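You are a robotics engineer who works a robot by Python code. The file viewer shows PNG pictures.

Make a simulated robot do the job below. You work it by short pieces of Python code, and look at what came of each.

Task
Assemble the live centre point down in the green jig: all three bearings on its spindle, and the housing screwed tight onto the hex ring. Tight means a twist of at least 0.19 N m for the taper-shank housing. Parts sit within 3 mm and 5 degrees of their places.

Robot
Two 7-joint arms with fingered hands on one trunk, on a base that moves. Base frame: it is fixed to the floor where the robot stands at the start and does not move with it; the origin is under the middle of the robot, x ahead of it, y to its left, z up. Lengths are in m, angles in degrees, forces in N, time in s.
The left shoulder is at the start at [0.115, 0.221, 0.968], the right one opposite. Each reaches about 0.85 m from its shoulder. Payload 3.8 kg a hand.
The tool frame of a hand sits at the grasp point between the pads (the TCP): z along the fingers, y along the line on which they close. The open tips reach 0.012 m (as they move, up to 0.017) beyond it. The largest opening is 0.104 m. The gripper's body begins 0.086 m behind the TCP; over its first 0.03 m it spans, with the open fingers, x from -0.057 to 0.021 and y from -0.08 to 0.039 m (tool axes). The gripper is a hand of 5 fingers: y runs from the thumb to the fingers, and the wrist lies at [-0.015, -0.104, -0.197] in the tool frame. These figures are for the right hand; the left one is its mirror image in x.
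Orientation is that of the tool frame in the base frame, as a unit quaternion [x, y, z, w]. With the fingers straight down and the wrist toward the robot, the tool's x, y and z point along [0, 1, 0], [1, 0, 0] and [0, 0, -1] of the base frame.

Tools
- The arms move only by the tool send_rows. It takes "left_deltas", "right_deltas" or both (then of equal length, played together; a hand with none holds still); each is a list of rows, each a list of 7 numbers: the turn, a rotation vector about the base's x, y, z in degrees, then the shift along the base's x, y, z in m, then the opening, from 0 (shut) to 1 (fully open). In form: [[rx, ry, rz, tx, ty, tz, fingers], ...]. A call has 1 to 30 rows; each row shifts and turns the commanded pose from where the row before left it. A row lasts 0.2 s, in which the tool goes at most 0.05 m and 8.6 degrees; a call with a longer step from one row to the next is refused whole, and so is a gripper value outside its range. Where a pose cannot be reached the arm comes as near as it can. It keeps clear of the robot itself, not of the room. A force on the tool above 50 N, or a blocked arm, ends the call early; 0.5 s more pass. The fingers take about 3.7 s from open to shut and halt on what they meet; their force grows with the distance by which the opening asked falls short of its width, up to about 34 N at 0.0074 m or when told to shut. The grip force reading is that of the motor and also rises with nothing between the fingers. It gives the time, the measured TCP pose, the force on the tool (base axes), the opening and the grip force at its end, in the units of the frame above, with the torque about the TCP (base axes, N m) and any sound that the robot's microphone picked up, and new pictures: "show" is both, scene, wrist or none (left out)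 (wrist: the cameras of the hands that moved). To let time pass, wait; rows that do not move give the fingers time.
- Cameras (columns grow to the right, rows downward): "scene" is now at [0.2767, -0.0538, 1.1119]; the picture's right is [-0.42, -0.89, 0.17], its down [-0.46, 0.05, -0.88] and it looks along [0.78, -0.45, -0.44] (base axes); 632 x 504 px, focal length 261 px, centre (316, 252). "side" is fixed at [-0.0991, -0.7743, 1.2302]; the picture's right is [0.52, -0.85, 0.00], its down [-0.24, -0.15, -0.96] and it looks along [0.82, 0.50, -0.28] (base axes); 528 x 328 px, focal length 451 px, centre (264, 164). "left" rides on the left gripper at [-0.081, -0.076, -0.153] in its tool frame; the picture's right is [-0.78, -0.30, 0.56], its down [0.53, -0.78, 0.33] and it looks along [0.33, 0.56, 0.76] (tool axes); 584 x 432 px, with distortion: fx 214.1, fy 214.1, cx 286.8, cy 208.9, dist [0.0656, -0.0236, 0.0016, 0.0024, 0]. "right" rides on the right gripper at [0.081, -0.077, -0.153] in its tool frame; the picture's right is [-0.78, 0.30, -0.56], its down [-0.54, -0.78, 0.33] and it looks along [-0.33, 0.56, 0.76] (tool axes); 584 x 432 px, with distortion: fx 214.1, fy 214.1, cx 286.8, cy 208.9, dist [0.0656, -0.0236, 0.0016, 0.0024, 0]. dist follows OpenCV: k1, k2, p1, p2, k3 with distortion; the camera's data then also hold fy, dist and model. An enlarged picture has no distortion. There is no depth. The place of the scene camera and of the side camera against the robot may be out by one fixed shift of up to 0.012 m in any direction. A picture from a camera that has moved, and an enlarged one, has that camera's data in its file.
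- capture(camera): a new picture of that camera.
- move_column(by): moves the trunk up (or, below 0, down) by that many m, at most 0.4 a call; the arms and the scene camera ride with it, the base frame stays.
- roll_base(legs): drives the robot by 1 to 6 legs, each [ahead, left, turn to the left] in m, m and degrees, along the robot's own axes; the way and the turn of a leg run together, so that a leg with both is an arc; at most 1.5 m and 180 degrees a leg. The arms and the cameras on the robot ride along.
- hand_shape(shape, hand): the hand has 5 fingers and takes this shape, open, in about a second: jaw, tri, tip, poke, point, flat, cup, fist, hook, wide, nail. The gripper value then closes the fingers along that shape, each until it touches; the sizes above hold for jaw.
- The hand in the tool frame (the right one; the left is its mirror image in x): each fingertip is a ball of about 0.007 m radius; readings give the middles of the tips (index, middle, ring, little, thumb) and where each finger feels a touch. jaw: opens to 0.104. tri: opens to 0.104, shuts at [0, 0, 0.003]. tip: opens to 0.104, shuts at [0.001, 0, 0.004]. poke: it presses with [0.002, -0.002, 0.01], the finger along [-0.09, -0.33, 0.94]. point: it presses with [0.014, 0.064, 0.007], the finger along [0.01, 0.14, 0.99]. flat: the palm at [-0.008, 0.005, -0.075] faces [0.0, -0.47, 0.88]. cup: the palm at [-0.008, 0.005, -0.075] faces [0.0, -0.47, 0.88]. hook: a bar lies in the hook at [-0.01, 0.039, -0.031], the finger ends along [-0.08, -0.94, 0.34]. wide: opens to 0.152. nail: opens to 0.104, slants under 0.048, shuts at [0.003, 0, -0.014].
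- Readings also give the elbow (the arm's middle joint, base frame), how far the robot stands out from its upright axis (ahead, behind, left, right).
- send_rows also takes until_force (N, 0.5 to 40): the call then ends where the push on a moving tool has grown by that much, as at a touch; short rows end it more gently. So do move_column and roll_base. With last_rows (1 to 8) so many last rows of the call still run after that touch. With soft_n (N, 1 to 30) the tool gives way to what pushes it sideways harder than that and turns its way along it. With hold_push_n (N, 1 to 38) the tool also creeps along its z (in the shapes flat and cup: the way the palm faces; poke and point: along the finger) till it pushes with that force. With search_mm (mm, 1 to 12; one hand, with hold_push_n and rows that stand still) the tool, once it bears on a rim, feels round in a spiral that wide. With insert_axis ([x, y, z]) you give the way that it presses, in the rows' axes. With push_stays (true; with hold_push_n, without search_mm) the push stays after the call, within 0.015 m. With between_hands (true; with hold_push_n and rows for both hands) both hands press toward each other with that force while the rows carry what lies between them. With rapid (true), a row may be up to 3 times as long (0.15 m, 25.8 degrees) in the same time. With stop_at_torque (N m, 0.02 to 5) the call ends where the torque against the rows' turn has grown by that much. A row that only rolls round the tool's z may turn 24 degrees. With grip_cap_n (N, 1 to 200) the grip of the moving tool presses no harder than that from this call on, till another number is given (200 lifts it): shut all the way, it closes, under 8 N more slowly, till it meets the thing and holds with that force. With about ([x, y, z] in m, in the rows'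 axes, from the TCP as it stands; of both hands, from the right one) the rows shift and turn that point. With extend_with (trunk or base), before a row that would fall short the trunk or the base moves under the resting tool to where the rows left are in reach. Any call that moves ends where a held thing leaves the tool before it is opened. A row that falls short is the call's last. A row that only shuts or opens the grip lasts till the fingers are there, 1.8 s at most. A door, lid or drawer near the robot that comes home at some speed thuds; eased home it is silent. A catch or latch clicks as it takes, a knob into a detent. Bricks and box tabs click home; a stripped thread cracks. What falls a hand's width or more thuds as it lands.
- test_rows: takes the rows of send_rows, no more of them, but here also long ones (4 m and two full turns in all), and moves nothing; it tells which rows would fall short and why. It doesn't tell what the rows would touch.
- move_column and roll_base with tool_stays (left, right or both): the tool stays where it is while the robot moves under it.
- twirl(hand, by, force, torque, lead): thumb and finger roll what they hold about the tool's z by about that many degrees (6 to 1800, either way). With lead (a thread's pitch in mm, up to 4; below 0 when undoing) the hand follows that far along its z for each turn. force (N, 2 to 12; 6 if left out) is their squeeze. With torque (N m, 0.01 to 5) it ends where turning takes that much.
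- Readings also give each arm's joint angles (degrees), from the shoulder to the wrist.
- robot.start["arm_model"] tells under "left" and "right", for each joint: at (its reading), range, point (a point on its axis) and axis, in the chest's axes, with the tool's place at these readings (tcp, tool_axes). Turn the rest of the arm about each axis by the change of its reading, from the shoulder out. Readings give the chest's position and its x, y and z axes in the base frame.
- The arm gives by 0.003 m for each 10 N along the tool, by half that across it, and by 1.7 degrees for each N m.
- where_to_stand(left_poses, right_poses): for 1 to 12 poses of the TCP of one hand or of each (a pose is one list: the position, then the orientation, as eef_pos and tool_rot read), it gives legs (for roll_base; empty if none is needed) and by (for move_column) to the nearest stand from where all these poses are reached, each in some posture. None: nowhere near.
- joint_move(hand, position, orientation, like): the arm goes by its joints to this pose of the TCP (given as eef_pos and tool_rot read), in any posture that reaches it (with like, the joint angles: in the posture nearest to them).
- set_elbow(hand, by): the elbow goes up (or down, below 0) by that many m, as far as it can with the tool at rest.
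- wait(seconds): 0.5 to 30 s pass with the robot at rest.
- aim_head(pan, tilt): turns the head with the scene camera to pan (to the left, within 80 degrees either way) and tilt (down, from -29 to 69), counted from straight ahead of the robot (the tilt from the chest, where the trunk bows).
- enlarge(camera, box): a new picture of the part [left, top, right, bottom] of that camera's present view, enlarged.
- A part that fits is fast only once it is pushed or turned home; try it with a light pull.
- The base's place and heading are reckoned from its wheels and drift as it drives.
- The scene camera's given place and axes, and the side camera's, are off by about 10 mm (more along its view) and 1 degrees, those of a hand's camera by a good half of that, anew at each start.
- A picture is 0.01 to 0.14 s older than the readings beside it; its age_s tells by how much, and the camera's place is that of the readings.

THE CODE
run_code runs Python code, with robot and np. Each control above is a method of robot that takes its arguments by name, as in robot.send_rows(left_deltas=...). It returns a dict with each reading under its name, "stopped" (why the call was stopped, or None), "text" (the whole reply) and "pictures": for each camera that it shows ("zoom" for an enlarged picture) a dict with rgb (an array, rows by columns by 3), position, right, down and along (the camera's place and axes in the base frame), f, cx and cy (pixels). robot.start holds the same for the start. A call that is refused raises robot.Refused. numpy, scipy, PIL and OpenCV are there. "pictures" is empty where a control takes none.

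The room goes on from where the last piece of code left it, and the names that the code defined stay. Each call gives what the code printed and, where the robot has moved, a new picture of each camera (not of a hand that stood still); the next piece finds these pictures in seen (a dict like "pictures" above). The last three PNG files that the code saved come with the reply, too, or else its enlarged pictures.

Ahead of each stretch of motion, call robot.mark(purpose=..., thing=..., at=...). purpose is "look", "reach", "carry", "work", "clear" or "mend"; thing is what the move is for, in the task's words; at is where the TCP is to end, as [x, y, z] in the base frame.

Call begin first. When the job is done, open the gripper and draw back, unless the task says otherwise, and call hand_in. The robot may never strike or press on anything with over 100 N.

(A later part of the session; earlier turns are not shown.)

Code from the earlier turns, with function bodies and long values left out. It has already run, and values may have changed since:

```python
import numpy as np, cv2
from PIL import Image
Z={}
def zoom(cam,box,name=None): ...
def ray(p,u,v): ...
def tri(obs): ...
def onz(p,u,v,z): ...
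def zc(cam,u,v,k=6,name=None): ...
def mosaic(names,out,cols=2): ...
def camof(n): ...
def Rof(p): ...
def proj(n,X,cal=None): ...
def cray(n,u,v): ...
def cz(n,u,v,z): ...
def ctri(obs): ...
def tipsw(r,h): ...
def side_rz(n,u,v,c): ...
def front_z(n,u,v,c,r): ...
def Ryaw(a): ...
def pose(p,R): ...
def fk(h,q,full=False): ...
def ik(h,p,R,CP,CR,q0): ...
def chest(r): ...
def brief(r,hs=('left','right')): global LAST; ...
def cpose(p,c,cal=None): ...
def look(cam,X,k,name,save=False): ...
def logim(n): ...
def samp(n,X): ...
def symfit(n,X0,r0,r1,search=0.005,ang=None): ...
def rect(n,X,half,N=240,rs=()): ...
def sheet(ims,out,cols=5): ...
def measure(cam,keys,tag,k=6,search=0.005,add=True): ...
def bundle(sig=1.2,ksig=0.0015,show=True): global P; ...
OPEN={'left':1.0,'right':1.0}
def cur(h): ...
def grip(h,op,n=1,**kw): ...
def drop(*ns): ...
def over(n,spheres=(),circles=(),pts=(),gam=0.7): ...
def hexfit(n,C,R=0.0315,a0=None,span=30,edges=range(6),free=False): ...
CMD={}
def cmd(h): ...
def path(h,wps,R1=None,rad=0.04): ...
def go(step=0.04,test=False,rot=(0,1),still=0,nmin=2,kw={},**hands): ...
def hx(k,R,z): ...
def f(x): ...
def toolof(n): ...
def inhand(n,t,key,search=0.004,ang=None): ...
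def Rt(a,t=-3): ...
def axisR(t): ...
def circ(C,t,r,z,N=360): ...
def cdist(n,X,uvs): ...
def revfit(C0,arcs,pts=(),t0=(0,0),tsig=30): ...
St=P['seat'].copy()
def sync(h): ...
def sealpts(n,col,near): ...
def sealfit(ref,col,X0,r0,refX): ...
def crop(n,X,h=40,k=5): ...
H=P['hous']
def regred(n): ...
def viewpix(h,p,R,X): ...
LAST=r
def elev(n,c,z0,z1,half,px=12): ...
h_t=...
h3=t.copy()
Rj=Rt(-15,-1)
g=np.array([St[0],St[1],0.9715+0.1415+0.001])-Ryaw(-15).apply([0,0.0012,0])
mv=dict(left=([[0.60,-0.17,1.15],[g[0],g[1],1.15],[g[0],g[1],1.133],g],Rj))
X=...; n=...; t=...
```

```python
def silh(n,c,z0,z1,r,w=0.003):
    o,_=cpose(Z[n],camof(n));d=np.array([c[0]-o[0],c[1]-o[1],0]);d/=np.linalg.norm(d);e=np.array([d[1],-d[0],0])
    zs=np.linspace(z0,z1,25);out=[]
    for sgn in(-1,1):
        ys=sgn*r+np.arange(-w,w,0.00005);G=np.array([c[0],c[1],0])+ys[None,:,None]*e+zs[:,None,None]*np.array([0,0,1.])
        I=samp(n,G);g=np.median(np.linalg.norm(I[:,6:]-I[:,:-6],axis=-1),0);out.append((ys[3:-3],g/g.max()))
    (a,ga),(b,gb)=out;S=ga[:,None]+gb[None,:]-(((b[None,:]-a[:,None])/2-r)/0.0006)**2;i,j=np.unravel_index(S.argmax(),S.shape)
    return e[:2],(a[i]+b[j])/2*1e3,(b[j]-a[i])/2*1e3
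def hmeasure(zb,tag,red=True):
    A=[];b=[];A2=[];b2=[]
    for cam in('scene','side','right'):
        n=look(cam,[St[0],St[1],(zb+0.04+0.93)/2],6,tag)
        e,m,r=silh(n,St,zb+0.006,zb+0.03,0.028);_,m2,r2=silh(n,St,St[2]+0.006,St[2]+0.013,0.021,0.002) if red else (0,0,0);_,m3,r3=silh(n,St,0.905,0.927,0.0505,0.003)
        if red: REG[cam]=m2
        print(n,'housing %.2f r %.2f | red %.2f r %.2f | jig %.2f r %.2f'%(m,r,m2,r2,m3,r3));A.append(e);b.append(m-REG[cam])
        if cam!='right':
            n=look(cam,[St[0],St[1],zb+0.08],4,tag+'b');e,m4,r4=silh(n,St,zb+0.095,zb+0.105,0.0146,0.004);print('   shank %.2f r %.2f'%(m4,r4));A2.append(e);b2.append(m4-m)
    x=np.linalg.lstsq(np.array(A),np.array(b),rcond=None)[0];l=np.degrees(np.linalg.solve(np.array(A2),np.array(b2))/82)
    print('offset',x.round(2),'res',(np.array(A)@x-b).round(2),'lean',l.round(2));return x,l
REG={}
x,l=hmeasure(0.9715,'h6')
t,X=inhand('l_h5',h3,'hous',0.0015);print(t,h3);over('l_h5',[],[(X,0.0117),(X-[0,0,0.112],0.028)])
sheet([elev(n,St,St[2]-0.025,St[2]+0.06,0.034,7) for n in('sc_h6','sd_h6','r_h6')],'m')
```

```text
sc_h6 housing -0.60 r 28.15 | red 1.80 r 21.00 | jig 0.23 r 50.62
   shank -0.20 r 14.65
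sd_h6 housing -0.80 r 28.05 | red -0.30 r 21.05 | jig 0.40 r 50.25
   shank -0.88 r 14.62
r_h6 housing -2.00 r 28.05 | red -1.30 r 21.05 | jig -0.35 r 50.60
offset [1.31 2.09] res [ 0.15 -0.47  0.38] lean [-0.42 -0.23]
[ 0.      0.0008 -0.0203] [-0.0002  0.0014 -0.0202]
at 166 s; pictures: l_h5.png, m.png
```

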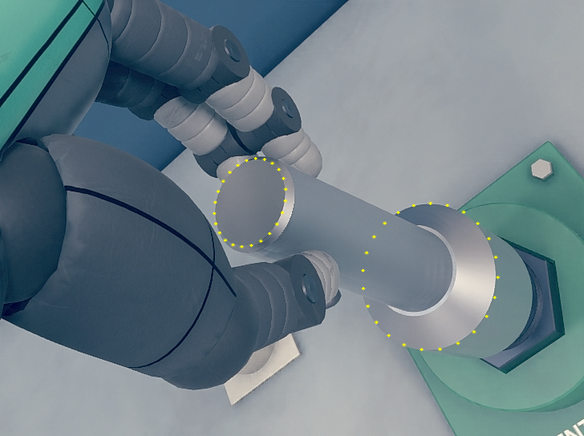

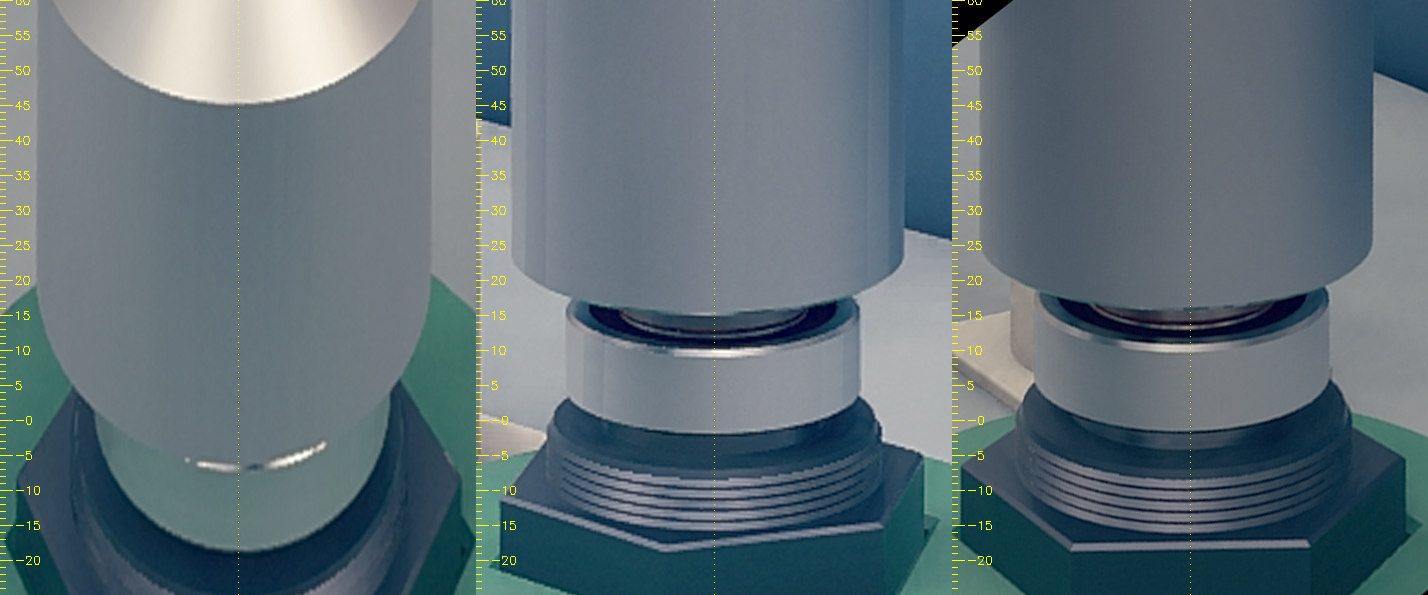

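```python
REG['scene']=0.55
p0=cmd('left')[0];d=np.array([0,-0.0009,0])
go(step=0.003,kw=dict(until_force=6),left=([p0+d+[0,0,-0.004],p0+d+[0,0,-0.034]],None))
zb=cur('left')[0][2]-0.1415;print('bottom over ring top',zb-St[2])
x,l=hmeasure(zb,'h7',False)
sheet([elev(n,St,St[2]-0.025,St[2]+0.06,0.034,7) for n in('sc_h7','sd_h7','r_h7')],'m')
```

```text
t: 169.7
left_eef_pos: [0.6191, -0.2743, 1.0865]
left_tool_rot: [0.795, 0.606, 0.007, 0.009]
left_force: [1.3, -0.9, -8.2]
left_wrist_torque: [0.01, 0.01, 0.01]
left_opening: 0.017
left_gripper_force: 24.6
left_fingertips: [[-0.0083, 0.0167, 0.0037], [0.0088, 0.016, 0.0033], [0.0249, -0.0034, -0.0646], [0.0364, -0.0059, -0.0716], [0.0011, -0.017, 0.003]]
left_touch: [[-0.006, 0.013, 0.004], [0.0068, 0.0123, 0.0048], -, -, [0.0006, -0.0123, 0.003]]
left_joint angles: [94.9, 27.1, -76.2, 107.6, 57.8, -89.8, 68.4]
left_elbow: [0.4805, 0.0873, 1.2063]
left joints allow a turn about the tool's z of: [150.0, -130.0]
stopped in row 16 (left hand): the force on the tool changed by as much as was asked; the commanded pose now lies on the row's line, as far along as the tool got
bottom over ring top -0.0031198862734159727
sc_h7 housing 0.05 r 28.20 | red 0.00 r 0.00 | jig 0.18 r 50.62
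   shank 0.05 r 14.55
sd_h7 housing 0.00 r 27.95 | red 0.00 r 0.00 | jig 0.40 r 50.20
   shank 0.05 r 14.60
r_h7 housing -1.00 r 28.05 | red 0.00 r 0.00 | jig -0.27 r 50.68
offset [0.81 0.35] res [ 0.04 -0.13  0.1 ] lean [ 0.05 -0.01]
at 170 s; pictures: scene, left, side, m.png
```

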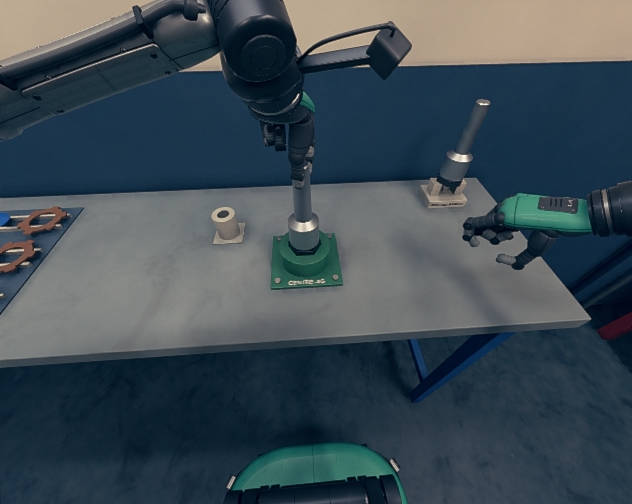

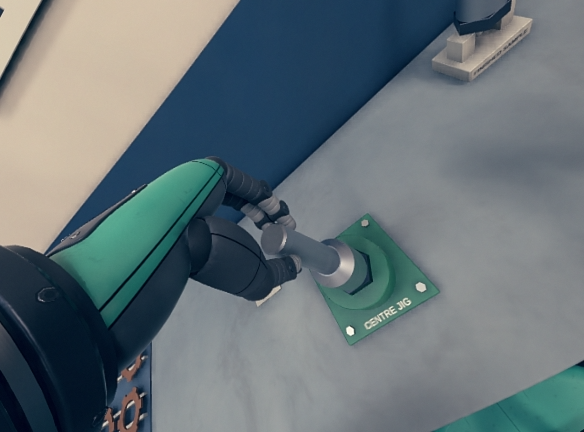

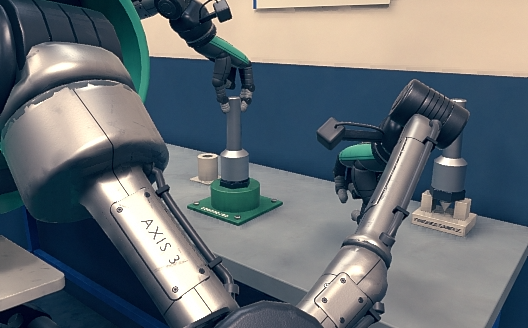

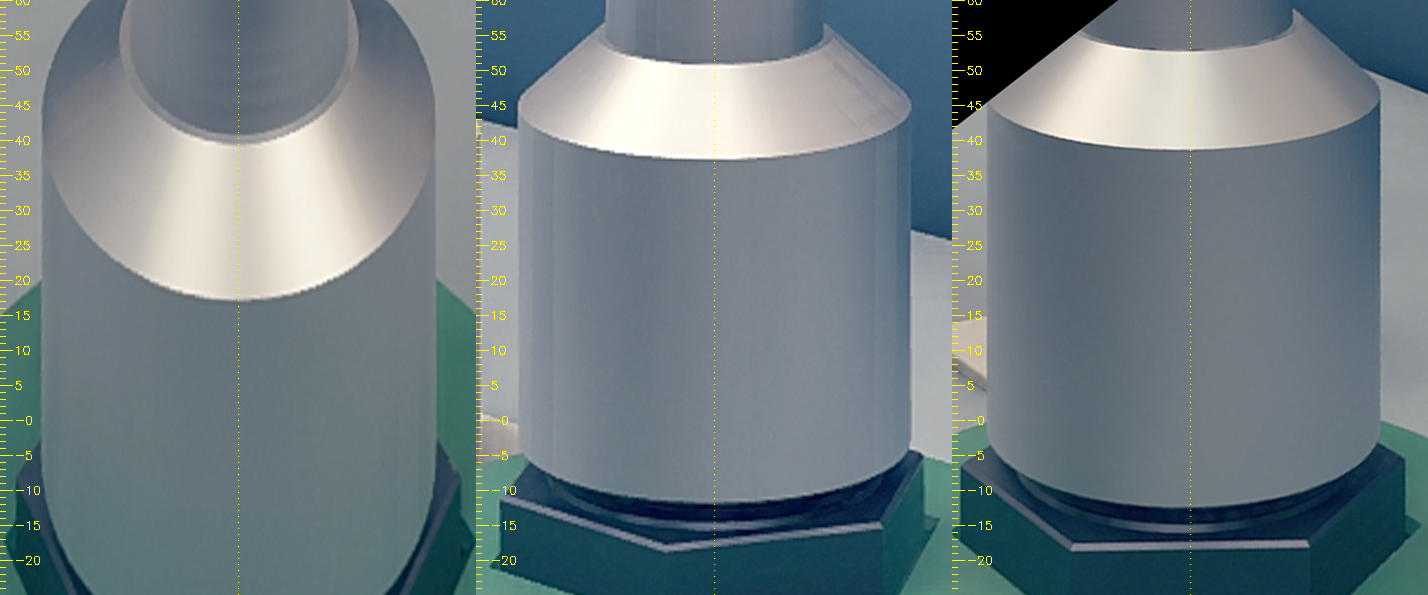

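```python
def hheight(tag):
    out=[]
    for cam in('side','right'):
        n=look(cam,[St[0],St[1],0.965],6,tag);o,_=cpose(Z[n],cam);a0=np.arctan2(o[1]-St[1],o[0]-St[0]);a=a0+np.radians(np.linspace(-35,35,41))
        def edge(z0,z1,r):
            zs=np.arange(z0,z1,0.00003);G=np.stack(np.broadcast_arrays(St[0]+r*np.cos(a)[None],St[1]+r*np.sin(a)[None],zs[:,None]),-1)
            I=samp(n,G);g=np.linalg.norm(I[10:]-I[:-10],axis=-1).mean(1);w=np.clip(g-0.6*g.max(),0,None);return (zs[5:-5]*w).sum()/w.sum()
        out.append((edge(0.985,0.996,0.028)-0.048-0.9401)*1e3)
    print('gap mm',np.round(out,2));return np.array(out)
G0=hheight('k0')
sync('left');p0,R0=cmd('left');ab=Ryaw(-15).apply([0,0.0012,0])
prof=np.array([3,7,10,12,12,12,10,6,3.]);dz=np.array([1.2,1.0,.5,.1,.05,.05,.05,.05,0])*1e-3
rows=[[0,0,-a,0,0,-z,0.0] for a,z in zip(prof,dz)]
print(robot.test_rows(left_deltas=rows)['text'])
robot.mark(purpose='work',thing='housing',at=[p0[0],p0[1],p0[2]-0.003])
r=robot.send_rows(left_deltas=rows+[[0]*7]*2,about=list(ab),stop_at_torque=0.15);CMD['left']=None;brief(r,['left'])
hheight('k1');x,l=hmeasure(0.9445,'k1',False)
```

```text
gap mm [5.03 7.15]
commanded [ 0.6188 -0.2737  1.0861] measured [ 0.6191 -0.2743  1.0865]
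every row is in reach
left fingertips at the last pose, as now bent (base frame): [[0.611, -0.29, 1.08], [0.628, -0.29, 1.08], [0.644, -0.268, 1.148], [0.656, -0.266, 1.154], [0.62, -0.257, 1.08]]
t: 172.0
left_eef_pos: [0.62, -0.2733, 1.0866]
left_tool_rot: [1.0, 0.0, 0.0, 0.014]
left_force: [1.0, -1.6, -3.5]
left_mean force: [1.15, -0.82, -3.72]
left_wrist_torque: [0.0, 0.01, 0.01]
left_opening: 0.017
left_gripper_force: 24.6
left_fingertips: [[-0.0085, 0.017, 0.0037], [0.0106, 0.016, 0.0037], [0.0249, -0.0034, -0.0646], [0.0364, -0.0059, -0.0716], [0.0011, -0.017, 0.003]]
left_touch: [[-0.0055, 0.0128, 0.0032], [0.0068, 0.0118, 0.0046], -, -, [0.0003, -0.0127, 0.0028]]
left_joint angles: [87.0, 29.7, -65.7, 89.4, 98.7, -75.0, -25.4]
left_elbow: [0.4733, 0.0998, 1.1719]
left joints allow a turn about the tool's z of: [80.0, -200.0]
gap mm [4.69 6.74]
sc_k1 housing 0.15 r 28.20 | red 0.00 r 0.00 | jig 0.28 r 50.67
   shank 0.15 r 14.55
sd_k1 housing 0.03 r 27.98 | red 0.00 r 0.00 | jig 0.40 r 50.20
   shank 0.07 r 14.62
r_k1 housing -0.95 r 28.05 | red 0.00 r 0.00 | jig -0.50 r 50.50
offset [0.78 0.27] res [ 0.03 -0.1   0.08] lean [ 0.05 -0.01]
at 172 s; pictures: scene, left, side, 512_zoom.png, 514_zoom.png, 516_zoom.png
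```

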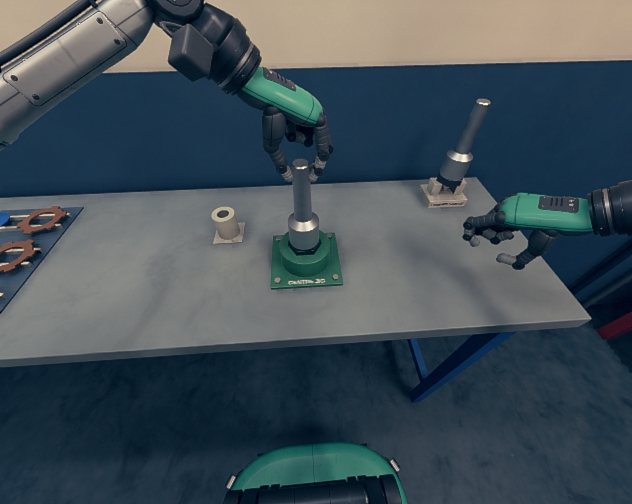

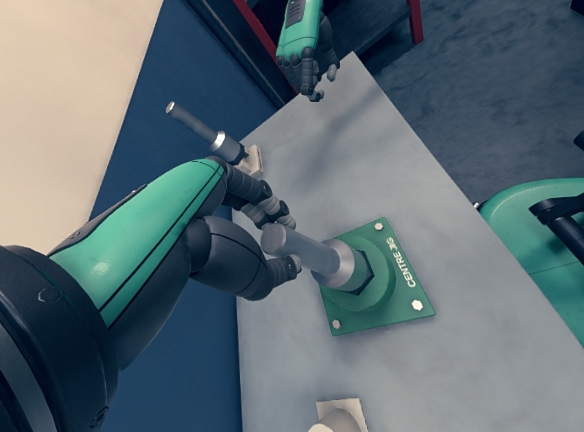

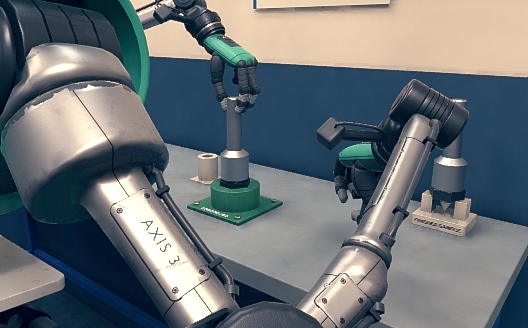

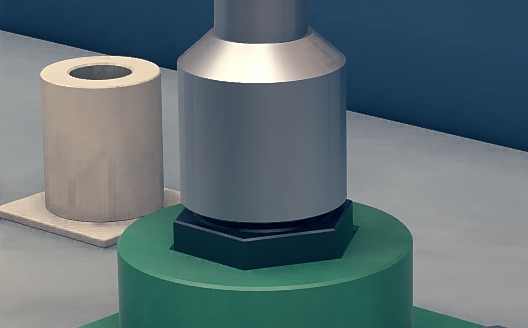

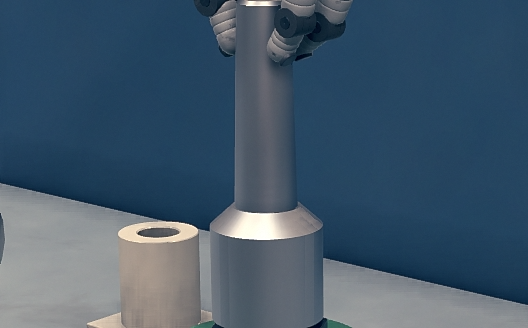

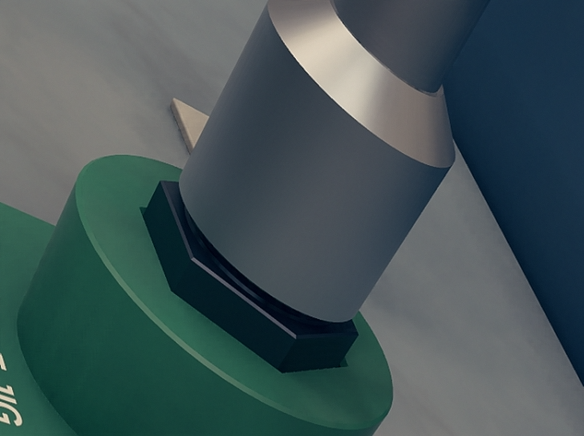

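```python
YAW=-90.;TURNED=75.
def profile(tot,mx):
    n=max(3,int(np.ceil(abs(tot)/mx))+2);w=np.ones(n);w[[0,-1]]=0.3
    if n>4: w[[1,-2]]=0.7
    return tot*w/w.sum()
def yawof(h='left'):
    y=cur(h)[1].apply([0,1,0]);return np.degrees(np.arctan2(y[1],y[0]))
def short(r):
    global LAST
    LAST=r;print('t',r['t'],'yaw %.1f'%yawof(),r['left_eef_pos'],'F',r.get('left_mean force',r['left_force']),'T',r['left_wrist_torque'],'grip',r['left_gripper_force'],r['left_opening'],'tips',(np.array(r['left_fingertips'])[[0,1,4]]*1e3).round(1).tolist(),r['stopped'],r.get('heard',''))
def regrip(to,cap=14,val=0.16,test=False):
    ab=Ryaw(yawof()).apply([0,0.0012,0])
    rows=[[0]*6+[0.36]]+[[0,0,a,0,0,0,0.36] for a in profile(to-yawof(),21)]+[[0]*6+[val]]
    if test: return robot.test_rows(left_deltas=rows+[[0,0,a,0,0,0,val] for a in profile(-170,18)])
    r=robot.send_rows(left_deltas=rows,about=list(ab),grip_cap_n=cap);OPEN['left']=val;short(r);return r
def stroke(deg,mx=18,tq=0.12,still=0,**kw):
    global TURNED
    y0=yawof();ab=Ryaw(y0).apply([0,0.0012,0])
    rows=[[0,0,-a,0,0,-a/360*0.0015,OPEN['left']] for a in profile(deg,mx)]+[[0]*6+[OPEN['left']]]*still
    r=robot.send_rows(left_deltas=rows,about=list(ab),stop_at_torque=tq,**kw);short(r);TURNED+=y0-yawof();print('turned',TURNED);return r
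t=regrip(40,test=True);print(t['text'])
if 'every row is in reach' in t['text']:
    r=regrip(40);print(r['left_joint angles'],r['left_elbow'],r.get('left_touch'))
    if not r['stopped']:
        r=stroke(170);print(r['left_joint angles'],r['left_elbow']);hheight('k2')
Image.fromarray(Z['sd_k2']['rgb']).save('m.png')
```

```text
every row is in reach
left fingertips at the last pose, as now bent (base frame): [[0.603, -0.281, 1.08], [0.618, -0.292, 1.08], [0.643, -0.285, 1.148], [0.654, -0.291, 1.154], [0.632, -0.261, 1.08]]
t 178.6 yaw 39.8 [0.6191, -0.2745, 1.0846] F [-1.6, 0.3, 0.1] T [-0.01, 0.02, -0.01] grip 13.9 0.0212 tips [[-9.5, 16.9, 4.7], [9.3, 16.8, 3.9], [0.4, -16.6, 2.7]] None 
[111.5, 8.1, -94.3, 87.7, 73.9, -110.2, 120.1] [0.4731, -0.0067, 1.2754] [[-0.0072, 0.0126, 0.0043], [0.0054, 0.0132, 0.0037], None, None, [-0.001, -0.0123, 0.0034]]
t 181.4 yaw -130.1 [0.6216, -0.274, 1.0835] F [-1.4, 2.5, 0.1] T [0.05, -0.01, 0.06] grip 14.2 0.0208 tips [[-9.5, 16.9, 4.7], [9.3, 16.8, 3.9], [0.1, -17.4, 2.7]] None 
turned 244.92526109594746
[95.4, 17.1, -75.4, 63.0, 121.3, -92.8, -72.4] [0.4847, 0.0368, 1.2077]
gap mm [4.01 4.67]
at 181 s; pictures: scene, left, side, m.png
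```

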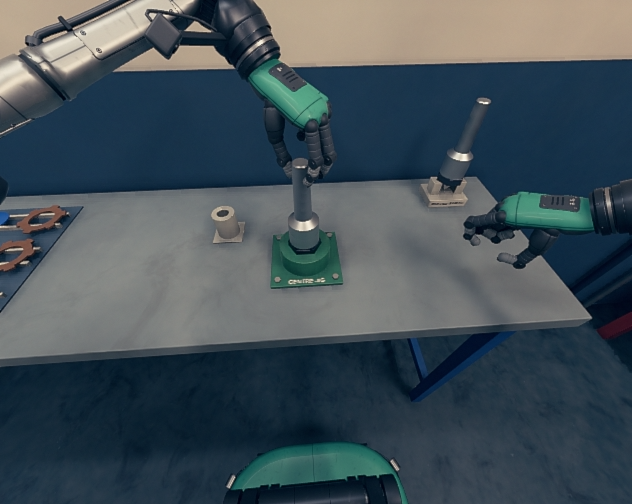

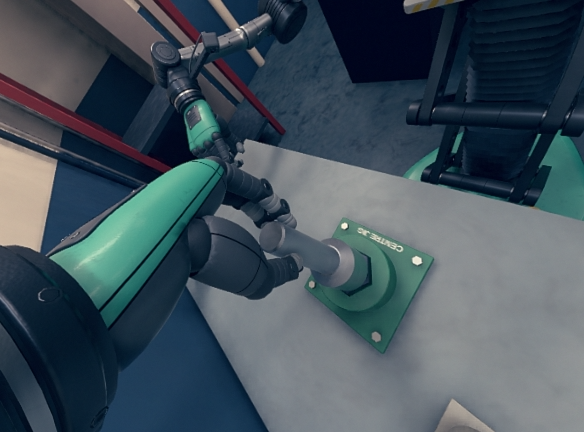

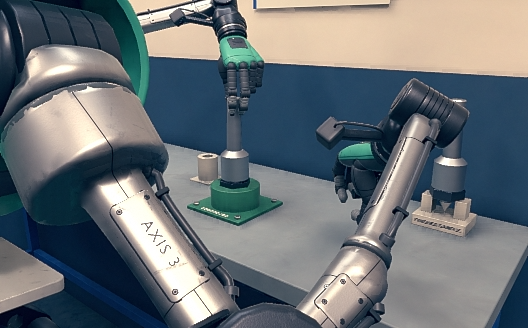

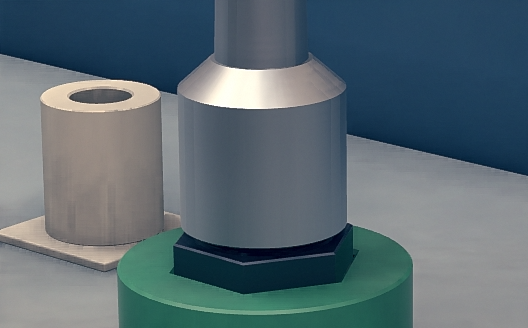

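```python
for k in range(4):
    r=regrip(38)
    if r['stopped'] or r['left_gripper_force']<8: break
    r=stroke(168);gp=hheight('k3')
    if r['stopped'] or np.hypot(*r['left_force'][:2])>6: break
print(r['left_joint angles']);sync('left')
Image.fromarray(Z['sd_k3']['rgb']).save('m.png')
```

```text
t 186.5 yaw 37.8 [0.6195, -0.2742, 1.0829] F [0.2, -1.6, 0.2] T [0.0, 0.0, 0.03] grip 9.9 0.0222 tips [[-9.5, 17.3, 3.5], [9.1, 16.8, 3.0], [0.2, -17.7, 2.2]] None 
t 189.8 yaw -130.1 [0.6212, -0.2732, 1.0822] F [-0.4, 1.3, 0.6] T [0.0, 0.02, 0.04] grip 13.7 0.0213 tips [[-8.9, 16.9, 4.0], [9.1, 16.8, 3.0], [0.2, -17.7, 2.2]] None 
turned 412.8487751794603
gap mm [3.32 4.06]
t 195.1 yaw 38.2 [0.6183, -0.2754, 1.0823] F [-1.1, -0.2, -0.3] T [-0.01, 0.01, -0.01] grip 13.8 0.0226 tips [[-9.4, 16.8, 3.2], [8.9, 17.7, 4.4], [-0.4, -17.5, 1.8]] None 
t 198.0 yaw -129.8 [0.6218, -0.2729, 1.0814] F [-0.6, 2.1, 1.2] T [0.01, -0.03, 0.07] grip 13.8 0.0226 tips [[-9.4, 16.8, 3.2], [9.1, 16.8, 3.4], [-0.9, -16.6, 2.4]] None 
turned 580.7738574643338
gap mm [2.65 3.3 ]
t 203.1 yaw 37.8 [0.62, -0.2761, 1.0803] F [3.2, 1.8, -0.6] T [0.03, 0.01, 0.01] grip 13.5 0.0207 tips [[-9.3, 15.4, 3.9], [9.0, 18.0, 4.0], [-0.6, -18.2, 2.8]] None 
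t 206.1 yaw -130.0 [0.6206, -0.274, 1.0804] F [-2.4, 1.4, 0.4] T [0.02, 0.03, 0.07] grip 14.5 0.0207 tips [[-8.4, 15.9, 4.6], [8.9, 17.2, 3.8], [-1.3, -18.0, 2.2]] None 
turned 748.5580209457889
gap mm [1.97 2.13]
t 211.1 yaw 37.6 [0.6199, -0.2755, 1.0791] F [-0.4, -1.0, -0.5] T [-0.01, -0.02, 0.0] grip 10.4 0.0216 tips [[-9.5, 15.9, 3.8], [9.8, 18.4, 2.9], [-0.9, -18.1, 3.3]] None 
t 213.9 yaw -130.1 [0.621, -0.2717, 1.0791] F [-2.6, -0.6, -0.1] T [-0.03, 0.05, 0.01] grip 14.2 0.0207 tips [[-9.5, 15.9, 3.8], [7.8, 18.4, 3.8], [-1.7, -17.0, 2.1]] None 
turned 916.3312697190114
gap mm [1.3 1.4]
[97.8, 17.9, -80.5, 63.7, 125.0, -90.3, -73.6]
commanded [ 0.6211 -0.2735  1.0794] measured [ 0.621  -0.2717  1.0791]
at 214 s; pictures: scene, left, side, m.png
```

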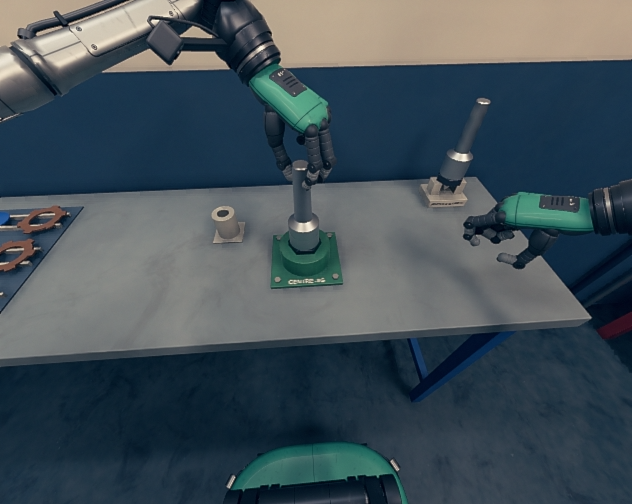

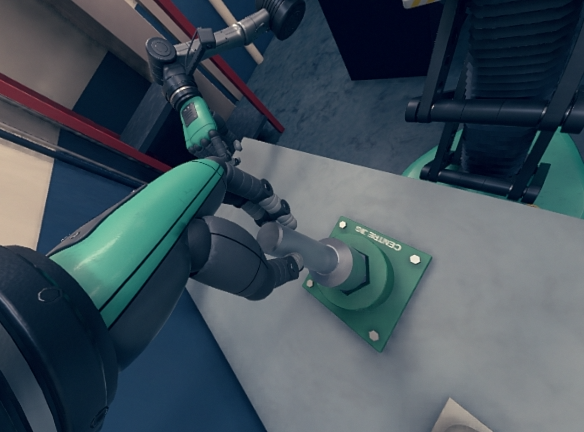

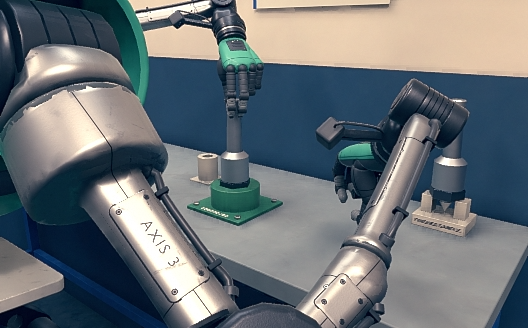

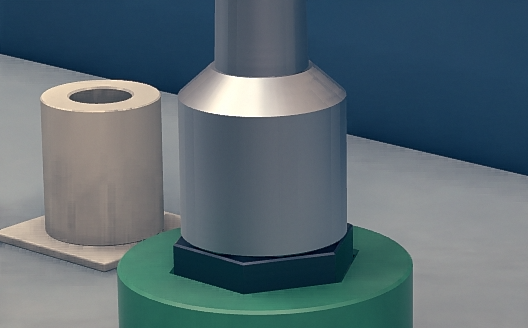

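```python
r=regrip(38,cap=18,val=0.12)
if not r['stopped']:
    r=stroke(168,mx=12,tq=0.12,still=2);gp=hheight('k4');brief(r,['left'])
Image.fromarray(Z['sd_k4']['rgb']).save('m.png');over('r_k4');
```

```text
t 218.9 yaw 37.7 [0.6197, -0.275, 1.0777] F [1.3, 1.4, 0.8] T [0.05, -0.06, -0.02] grip 17.6 0.0194 tips [[-7.9, 16.1, 3.8], [8.2, 16.8, 4.0], [-0.1, -18.0, 3.5]] None 
t 222.9 yaw -129.2 [0.6215, -0.274, 1.078] F [0.3, -0.2, 0.1] T [-0.01, -0.02, 0.17] grip 17.6 0.0181 tips [[-8.5, 16.4, 4.8], [7.9, 15.4, 4.9], [-1.9, -17.9, 3.1]] stopped in row 17 (left hand): the torque grew by the amount asked; the commanded pose is now the measured one 
turned 1083.173470139585
gap mm [0.62 0.55]
t: 222.9
left_eef_pos: [0.6215, -0.274, 1.078]
left_tool_rot: [0.942, -0.335, -0.006, 0.014]
left_force: [0.3, -0.2, 0.1]
left_wrist_torque: [-0.01, -0.02, 0.17]
left_opening: 0.0181
left_gripper_force: 17.6
left_fingertips: [[-0.0085, 0.0164, 0.0048], [0.0079, 0.0154, 0.0049], [0.0246, -0.0041, -0.0656], [0.0373, -0.0049, -0.071], [-0.0019, -0.0179, 0.0031]]
left_touch: [[-0.0074, 0.012, 0.0043], [0.0062, 0.0118, 0.0039], -, -, [-0.0019, -0.0137, 0.0031]]
left_joint angles: [98.4, 18.3, -81.9, 64.2, 126.2, -89.0, -73.1]
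left_elbow: [0.4861, 0.043, 1.2184]
left joints allow a turn about the tool's z of: [40.0, -240.0]
stopped in row 17 (left hand): the torque grew by the amount asked; the commanded pose is now the measured one
at 223 s; pictures: scene, side, m.png, r_k4.png
```

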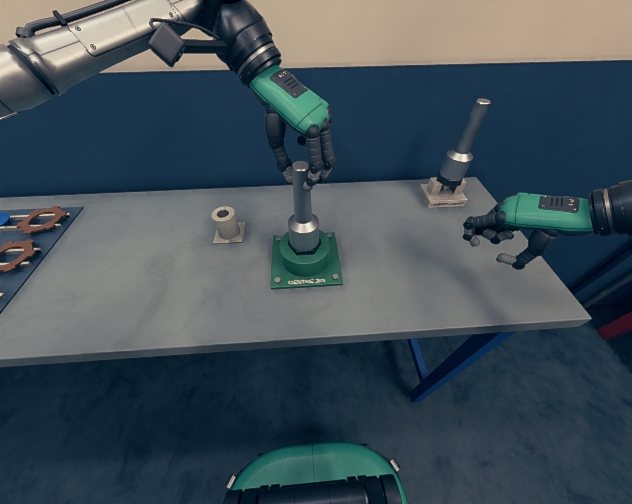

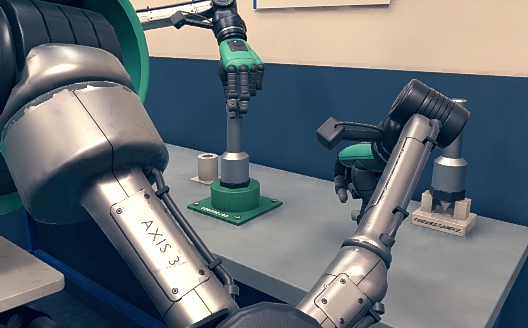

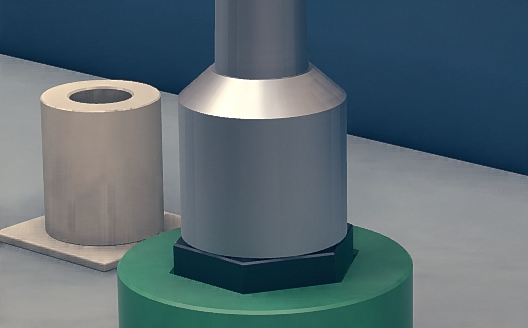

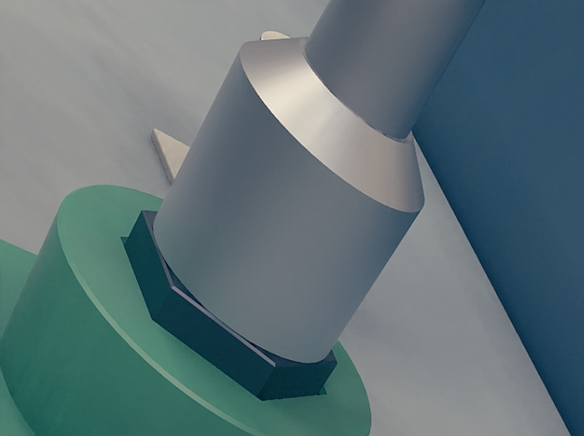

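```python
OPEN['left']=0.10
r=stroke(16,mx=1.2,tq=0.14,grip_cap_n=22);brief(r,['left'])
r=robot.wait(seconds=0.5);short(r);hheight('k5');over('r_k5');
```

```text
t 227.4 yaw -140.3 [0.621, -0.2738, 1.078] F [-2.4, 0.8, -0.1] T [-0.07, 0.02, 0.26] grip 21.6 0.018 tips [[-10.5, 15.4, 4.0], [7.8, 16.4, 3.9], [-1.2, -16.3, 1.7]] stopped in row 12 (left hand): the torque grew by the amount asked; the commanded pose is now the measured one 
turned 1094.3317501494075
t: 227.4
left_eef_pos: [0.621, -0.2738, 1.078]
left_tool_rot: [0.905, -0.425, -0.007, 0.014]
left_force: [-2.4, 0.8, -0.1]
left_wrist_torque: [-0.07, 0.02, 0.26]
left_opening: 0.018
left_gripper_force: 21.6
left_fingertips: [[-0.0105, 0.0154, 0.004], [0.0078, 0.0164, 0.0039], [0.0246, -0.0041, -0.0656], [0.0373, -0.0049, -0.071], [-0.0012, -0.0163, 0.0017]]
left_touch: [[-0.0072, 0.0119, 0.0045], [0.0066, 0.0125, 0.0059], -, -, [-0.0001, -0.0129, 0.0033]]
left_joint angles: [98.1, 12.9, -80.8, 55.9, 126.1, -97.6, -84.0]
left_elbow: [0.4859, 0.0147, 1.2184]
left joints allow a turn about the tool's z of: [30.0, -250.0]
stopped in row 12 (left hand): the torque grew by the amount asked; the commanded pose is now the measured one
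t 227.9 yaw -140.3 [0.621, -0.2738, 1.078] F [-1.46, 0.12, -0.12] T [-0.07, -0.01, 0.25] grip 22.5 0.018 tips [[-10.5, 15.4, 4.0], [7.8, 16.4, 3.9], [-1.2, -16.3, 1.7]] None 
gap mm [ 0.61 -0.74]
at 228 s; pictures: scene, left, side, r_k5.png
```

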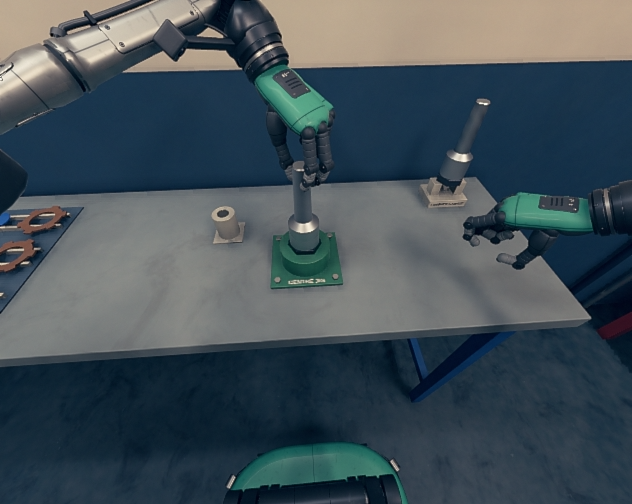

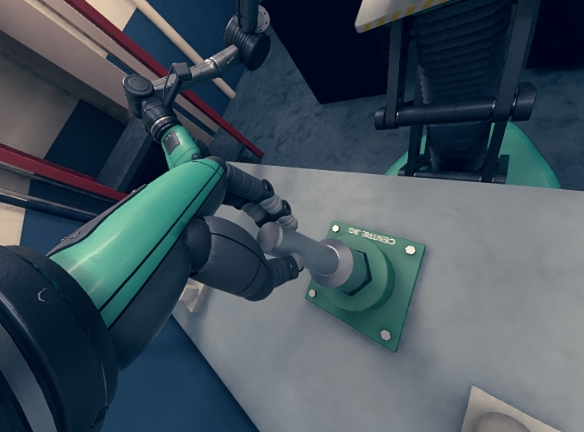

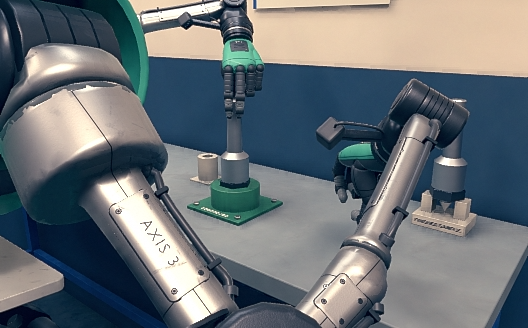

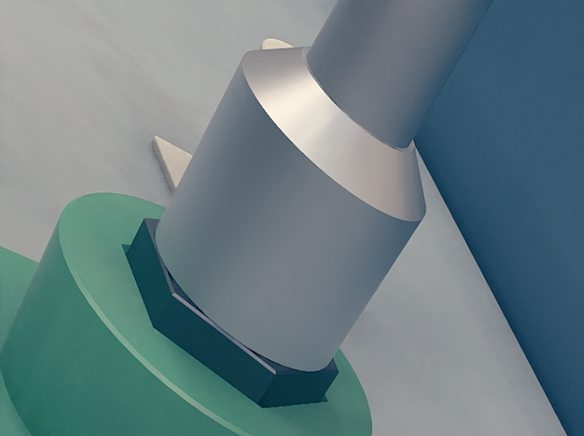

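```python
r=stroke(7,mx=1.2,tq=0.12,still=2)
r=robot.wait(seconds=0.5);short(r);hheight('k6')
```

```text
t 230.8 yaw -146.8 [0.6212, -0.2736, 1.0778] F [-1.86, -0.46, 0.36] T [-0.05, 0.03, 0.36] grip 22.5 0.0181 tips [[-10.5, 15.4, 4.0], [8.3, 16.9, 4.2], [-1.2, -16.3, 1.7]] None 
turned 1100.837297740087
t 231.3 yaw -146.8 [0.6212, -0.2736, 1.0778] F [-1.37, 0.07, 0.41] T [-0.04, 0.03, 0.32] grip 21.6 0.0181 tips [[-10.5, 15.4, 4.0], [8.3, 16.9, 4.2], [-1.2, -16.3, 1.7]] None 
gap mm [ 0.6  -0.73]
at 231 s; pictures: scene, left, side, 569_zoom.png, 571_zoom.png
```

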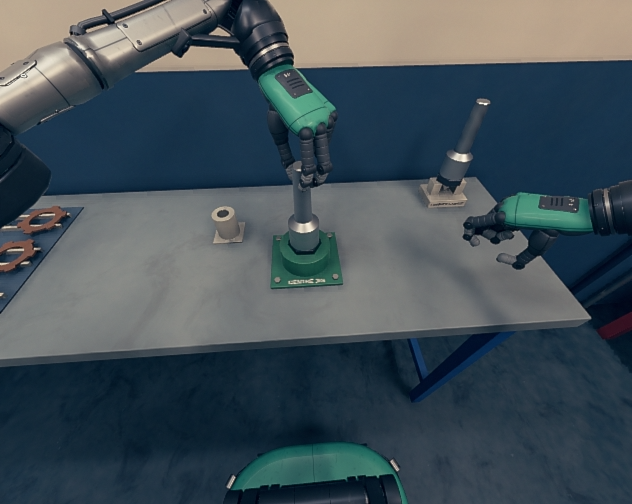

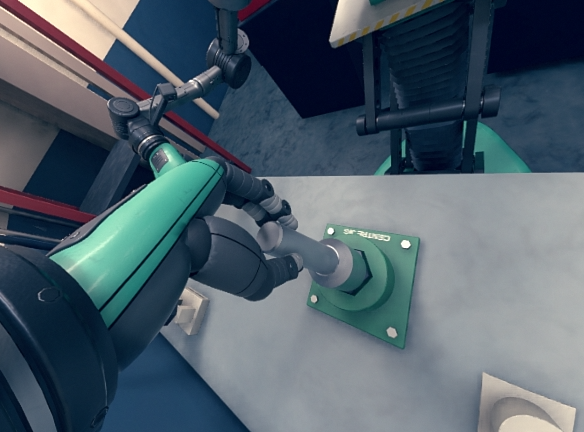

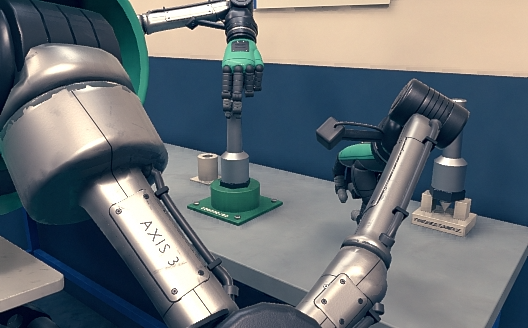

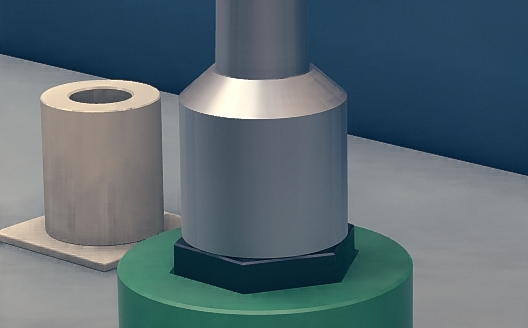

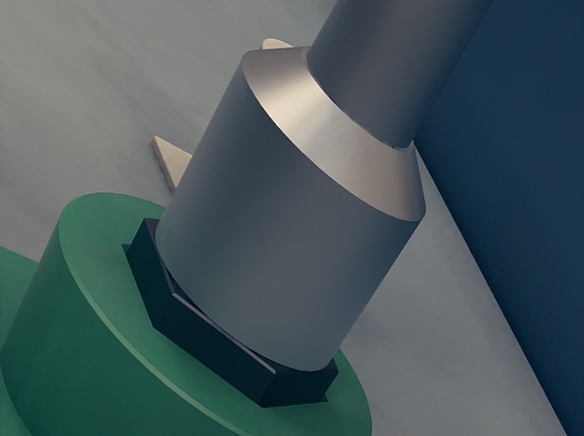

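```python
sync('left');end=[0.55,-0.02,1.13]
robot.mark(purpose='clear',thing='housing',at=end)
r=robot.send_rows(left_deltas=[[0]*6+[0.45]]);OPEN['left']=0.45;short(r)
p0=cmd('left')[0]
mv=dict(left=([p0+[0,0,0.04],p0+[0,0,0.075],end],Ryaw(-45),0.8))
t=go(test=True,rot=(0.0,1),**mv);print(t['text'])
if 'every row is in reach' in t['text']: go(step=0.035,rot=(0.0,1),**mv)
hheight('z0');hmeasure(0.9401,'z0',False)
n=look('side',[St[0],St[1],1.0],2.6,'z1');over(n)
n=look('scene',[St[0],St[1],0.96],5,'z1');over(n)
n=look('right',[St[0],St[1],0.945],6,'z1');over(n);
```

```text
commanded [ 0.6211 -0.273   1.0781] measured [ 0.6212 -0.2736  1.0778]
t 233.0 yaw -147.5 [0.6213, -0.2741, 1.0778] F [-0.46, -0.06, 0.66] T [-0.02, 0.01, 0.01] grip 0.0 0.0472 tips [[-8.5, 29.5, 3.9], [7.4, 30.9, 4.2], [-0.4, -31.7, 2.4]] None 
every row is in reach
left fingertips at the last pose, as now bent (base frame): [[0.564, -0.048, 1.126], [0.577, -0.037, 1.126], [0.563, 0.002, 1.186], [0.571, 0.011, 1.193], [0.528, 0.003, 1.127]]
t: 237.7
left_eef_pos: [0.55, -0.0205, 1.1305]
left_tool_rot: [0.927, 0.375, 0.002, 0.0]
left_force: [0.0, 0.1, 0.4]
left_wrist_torque: [-0.04, 0.01, -0.02]
left_opening: 0.0821
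left_gripper_force: 0.1
left_fingertips: [[-0.009, 0.0492, 0.0037], [0.009, 0.0489, 0.0034], [0.0261, -0.0069, -0.0548], [0.0357, -0.0079, -0.0621], [0.0, -0.0503, 0.0026]]
left_joint angles: [108.2, 85.1, -78.5, 128.2, 101.9, -71.5, 7.0]
left_elbow: [0.2815, 0.2935, 1.2172]
left joints allow a turn about the tool's z of: [170.0, -170.0]
gap mm [ 0.57 -0.73]
sc_z0 housing 0.23 r 28.13 | red 0.00 r 0.00 | jig 0.80 r 50.15
   shank 0.35 r 14.50
sd_z0 housing 0.33 r 27.98 | red 0.00 r 0.00 | jig 0.40 r 50.20
   shank 0.45 r 14.60
r_z0 housing 0.50 r 28.20 | red 0.00 r 0.00 | jig 0.53 r 50.73
offset [2.07 0.18] res [-0.13  0.41 -0.32] lean [ 0.02 -0.09]
at 238 s; pictures: scene, left, side, sd_z1.png, sc_z1.png, r_z1.png
```

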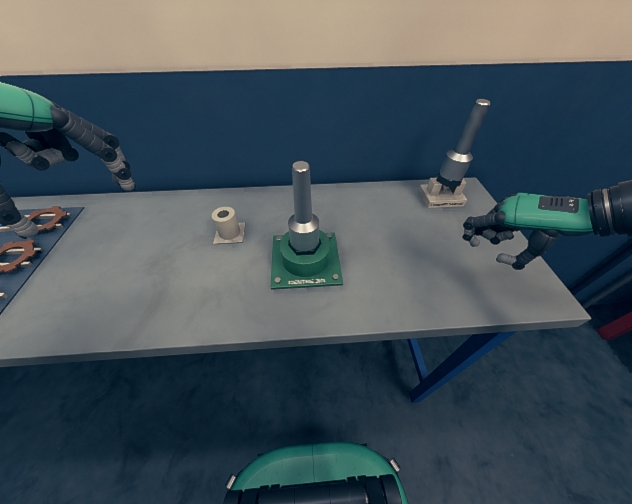

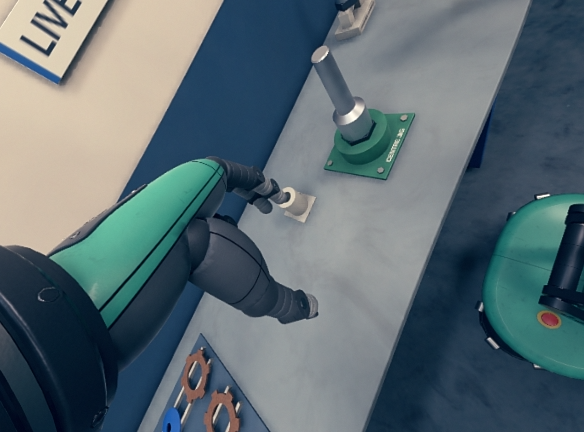

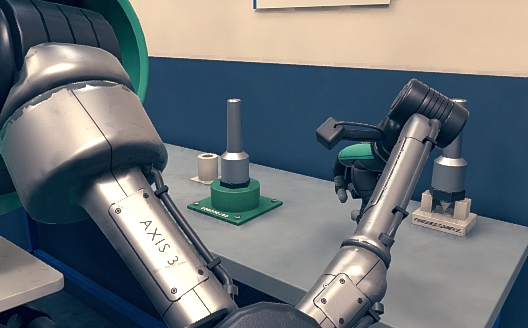

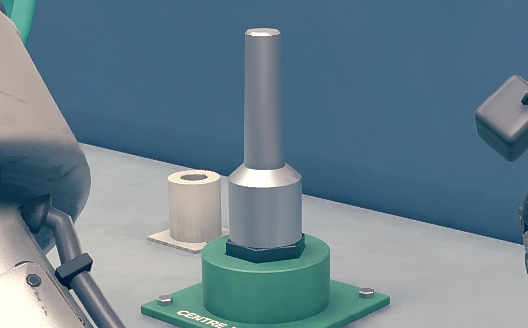

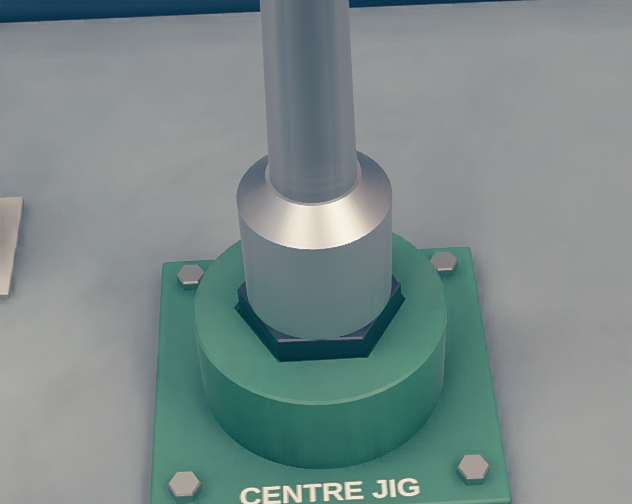

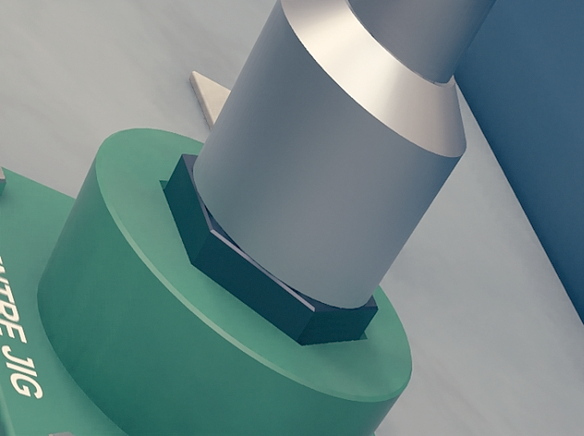

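Request:
hand_in()

```text
Handed in.
```

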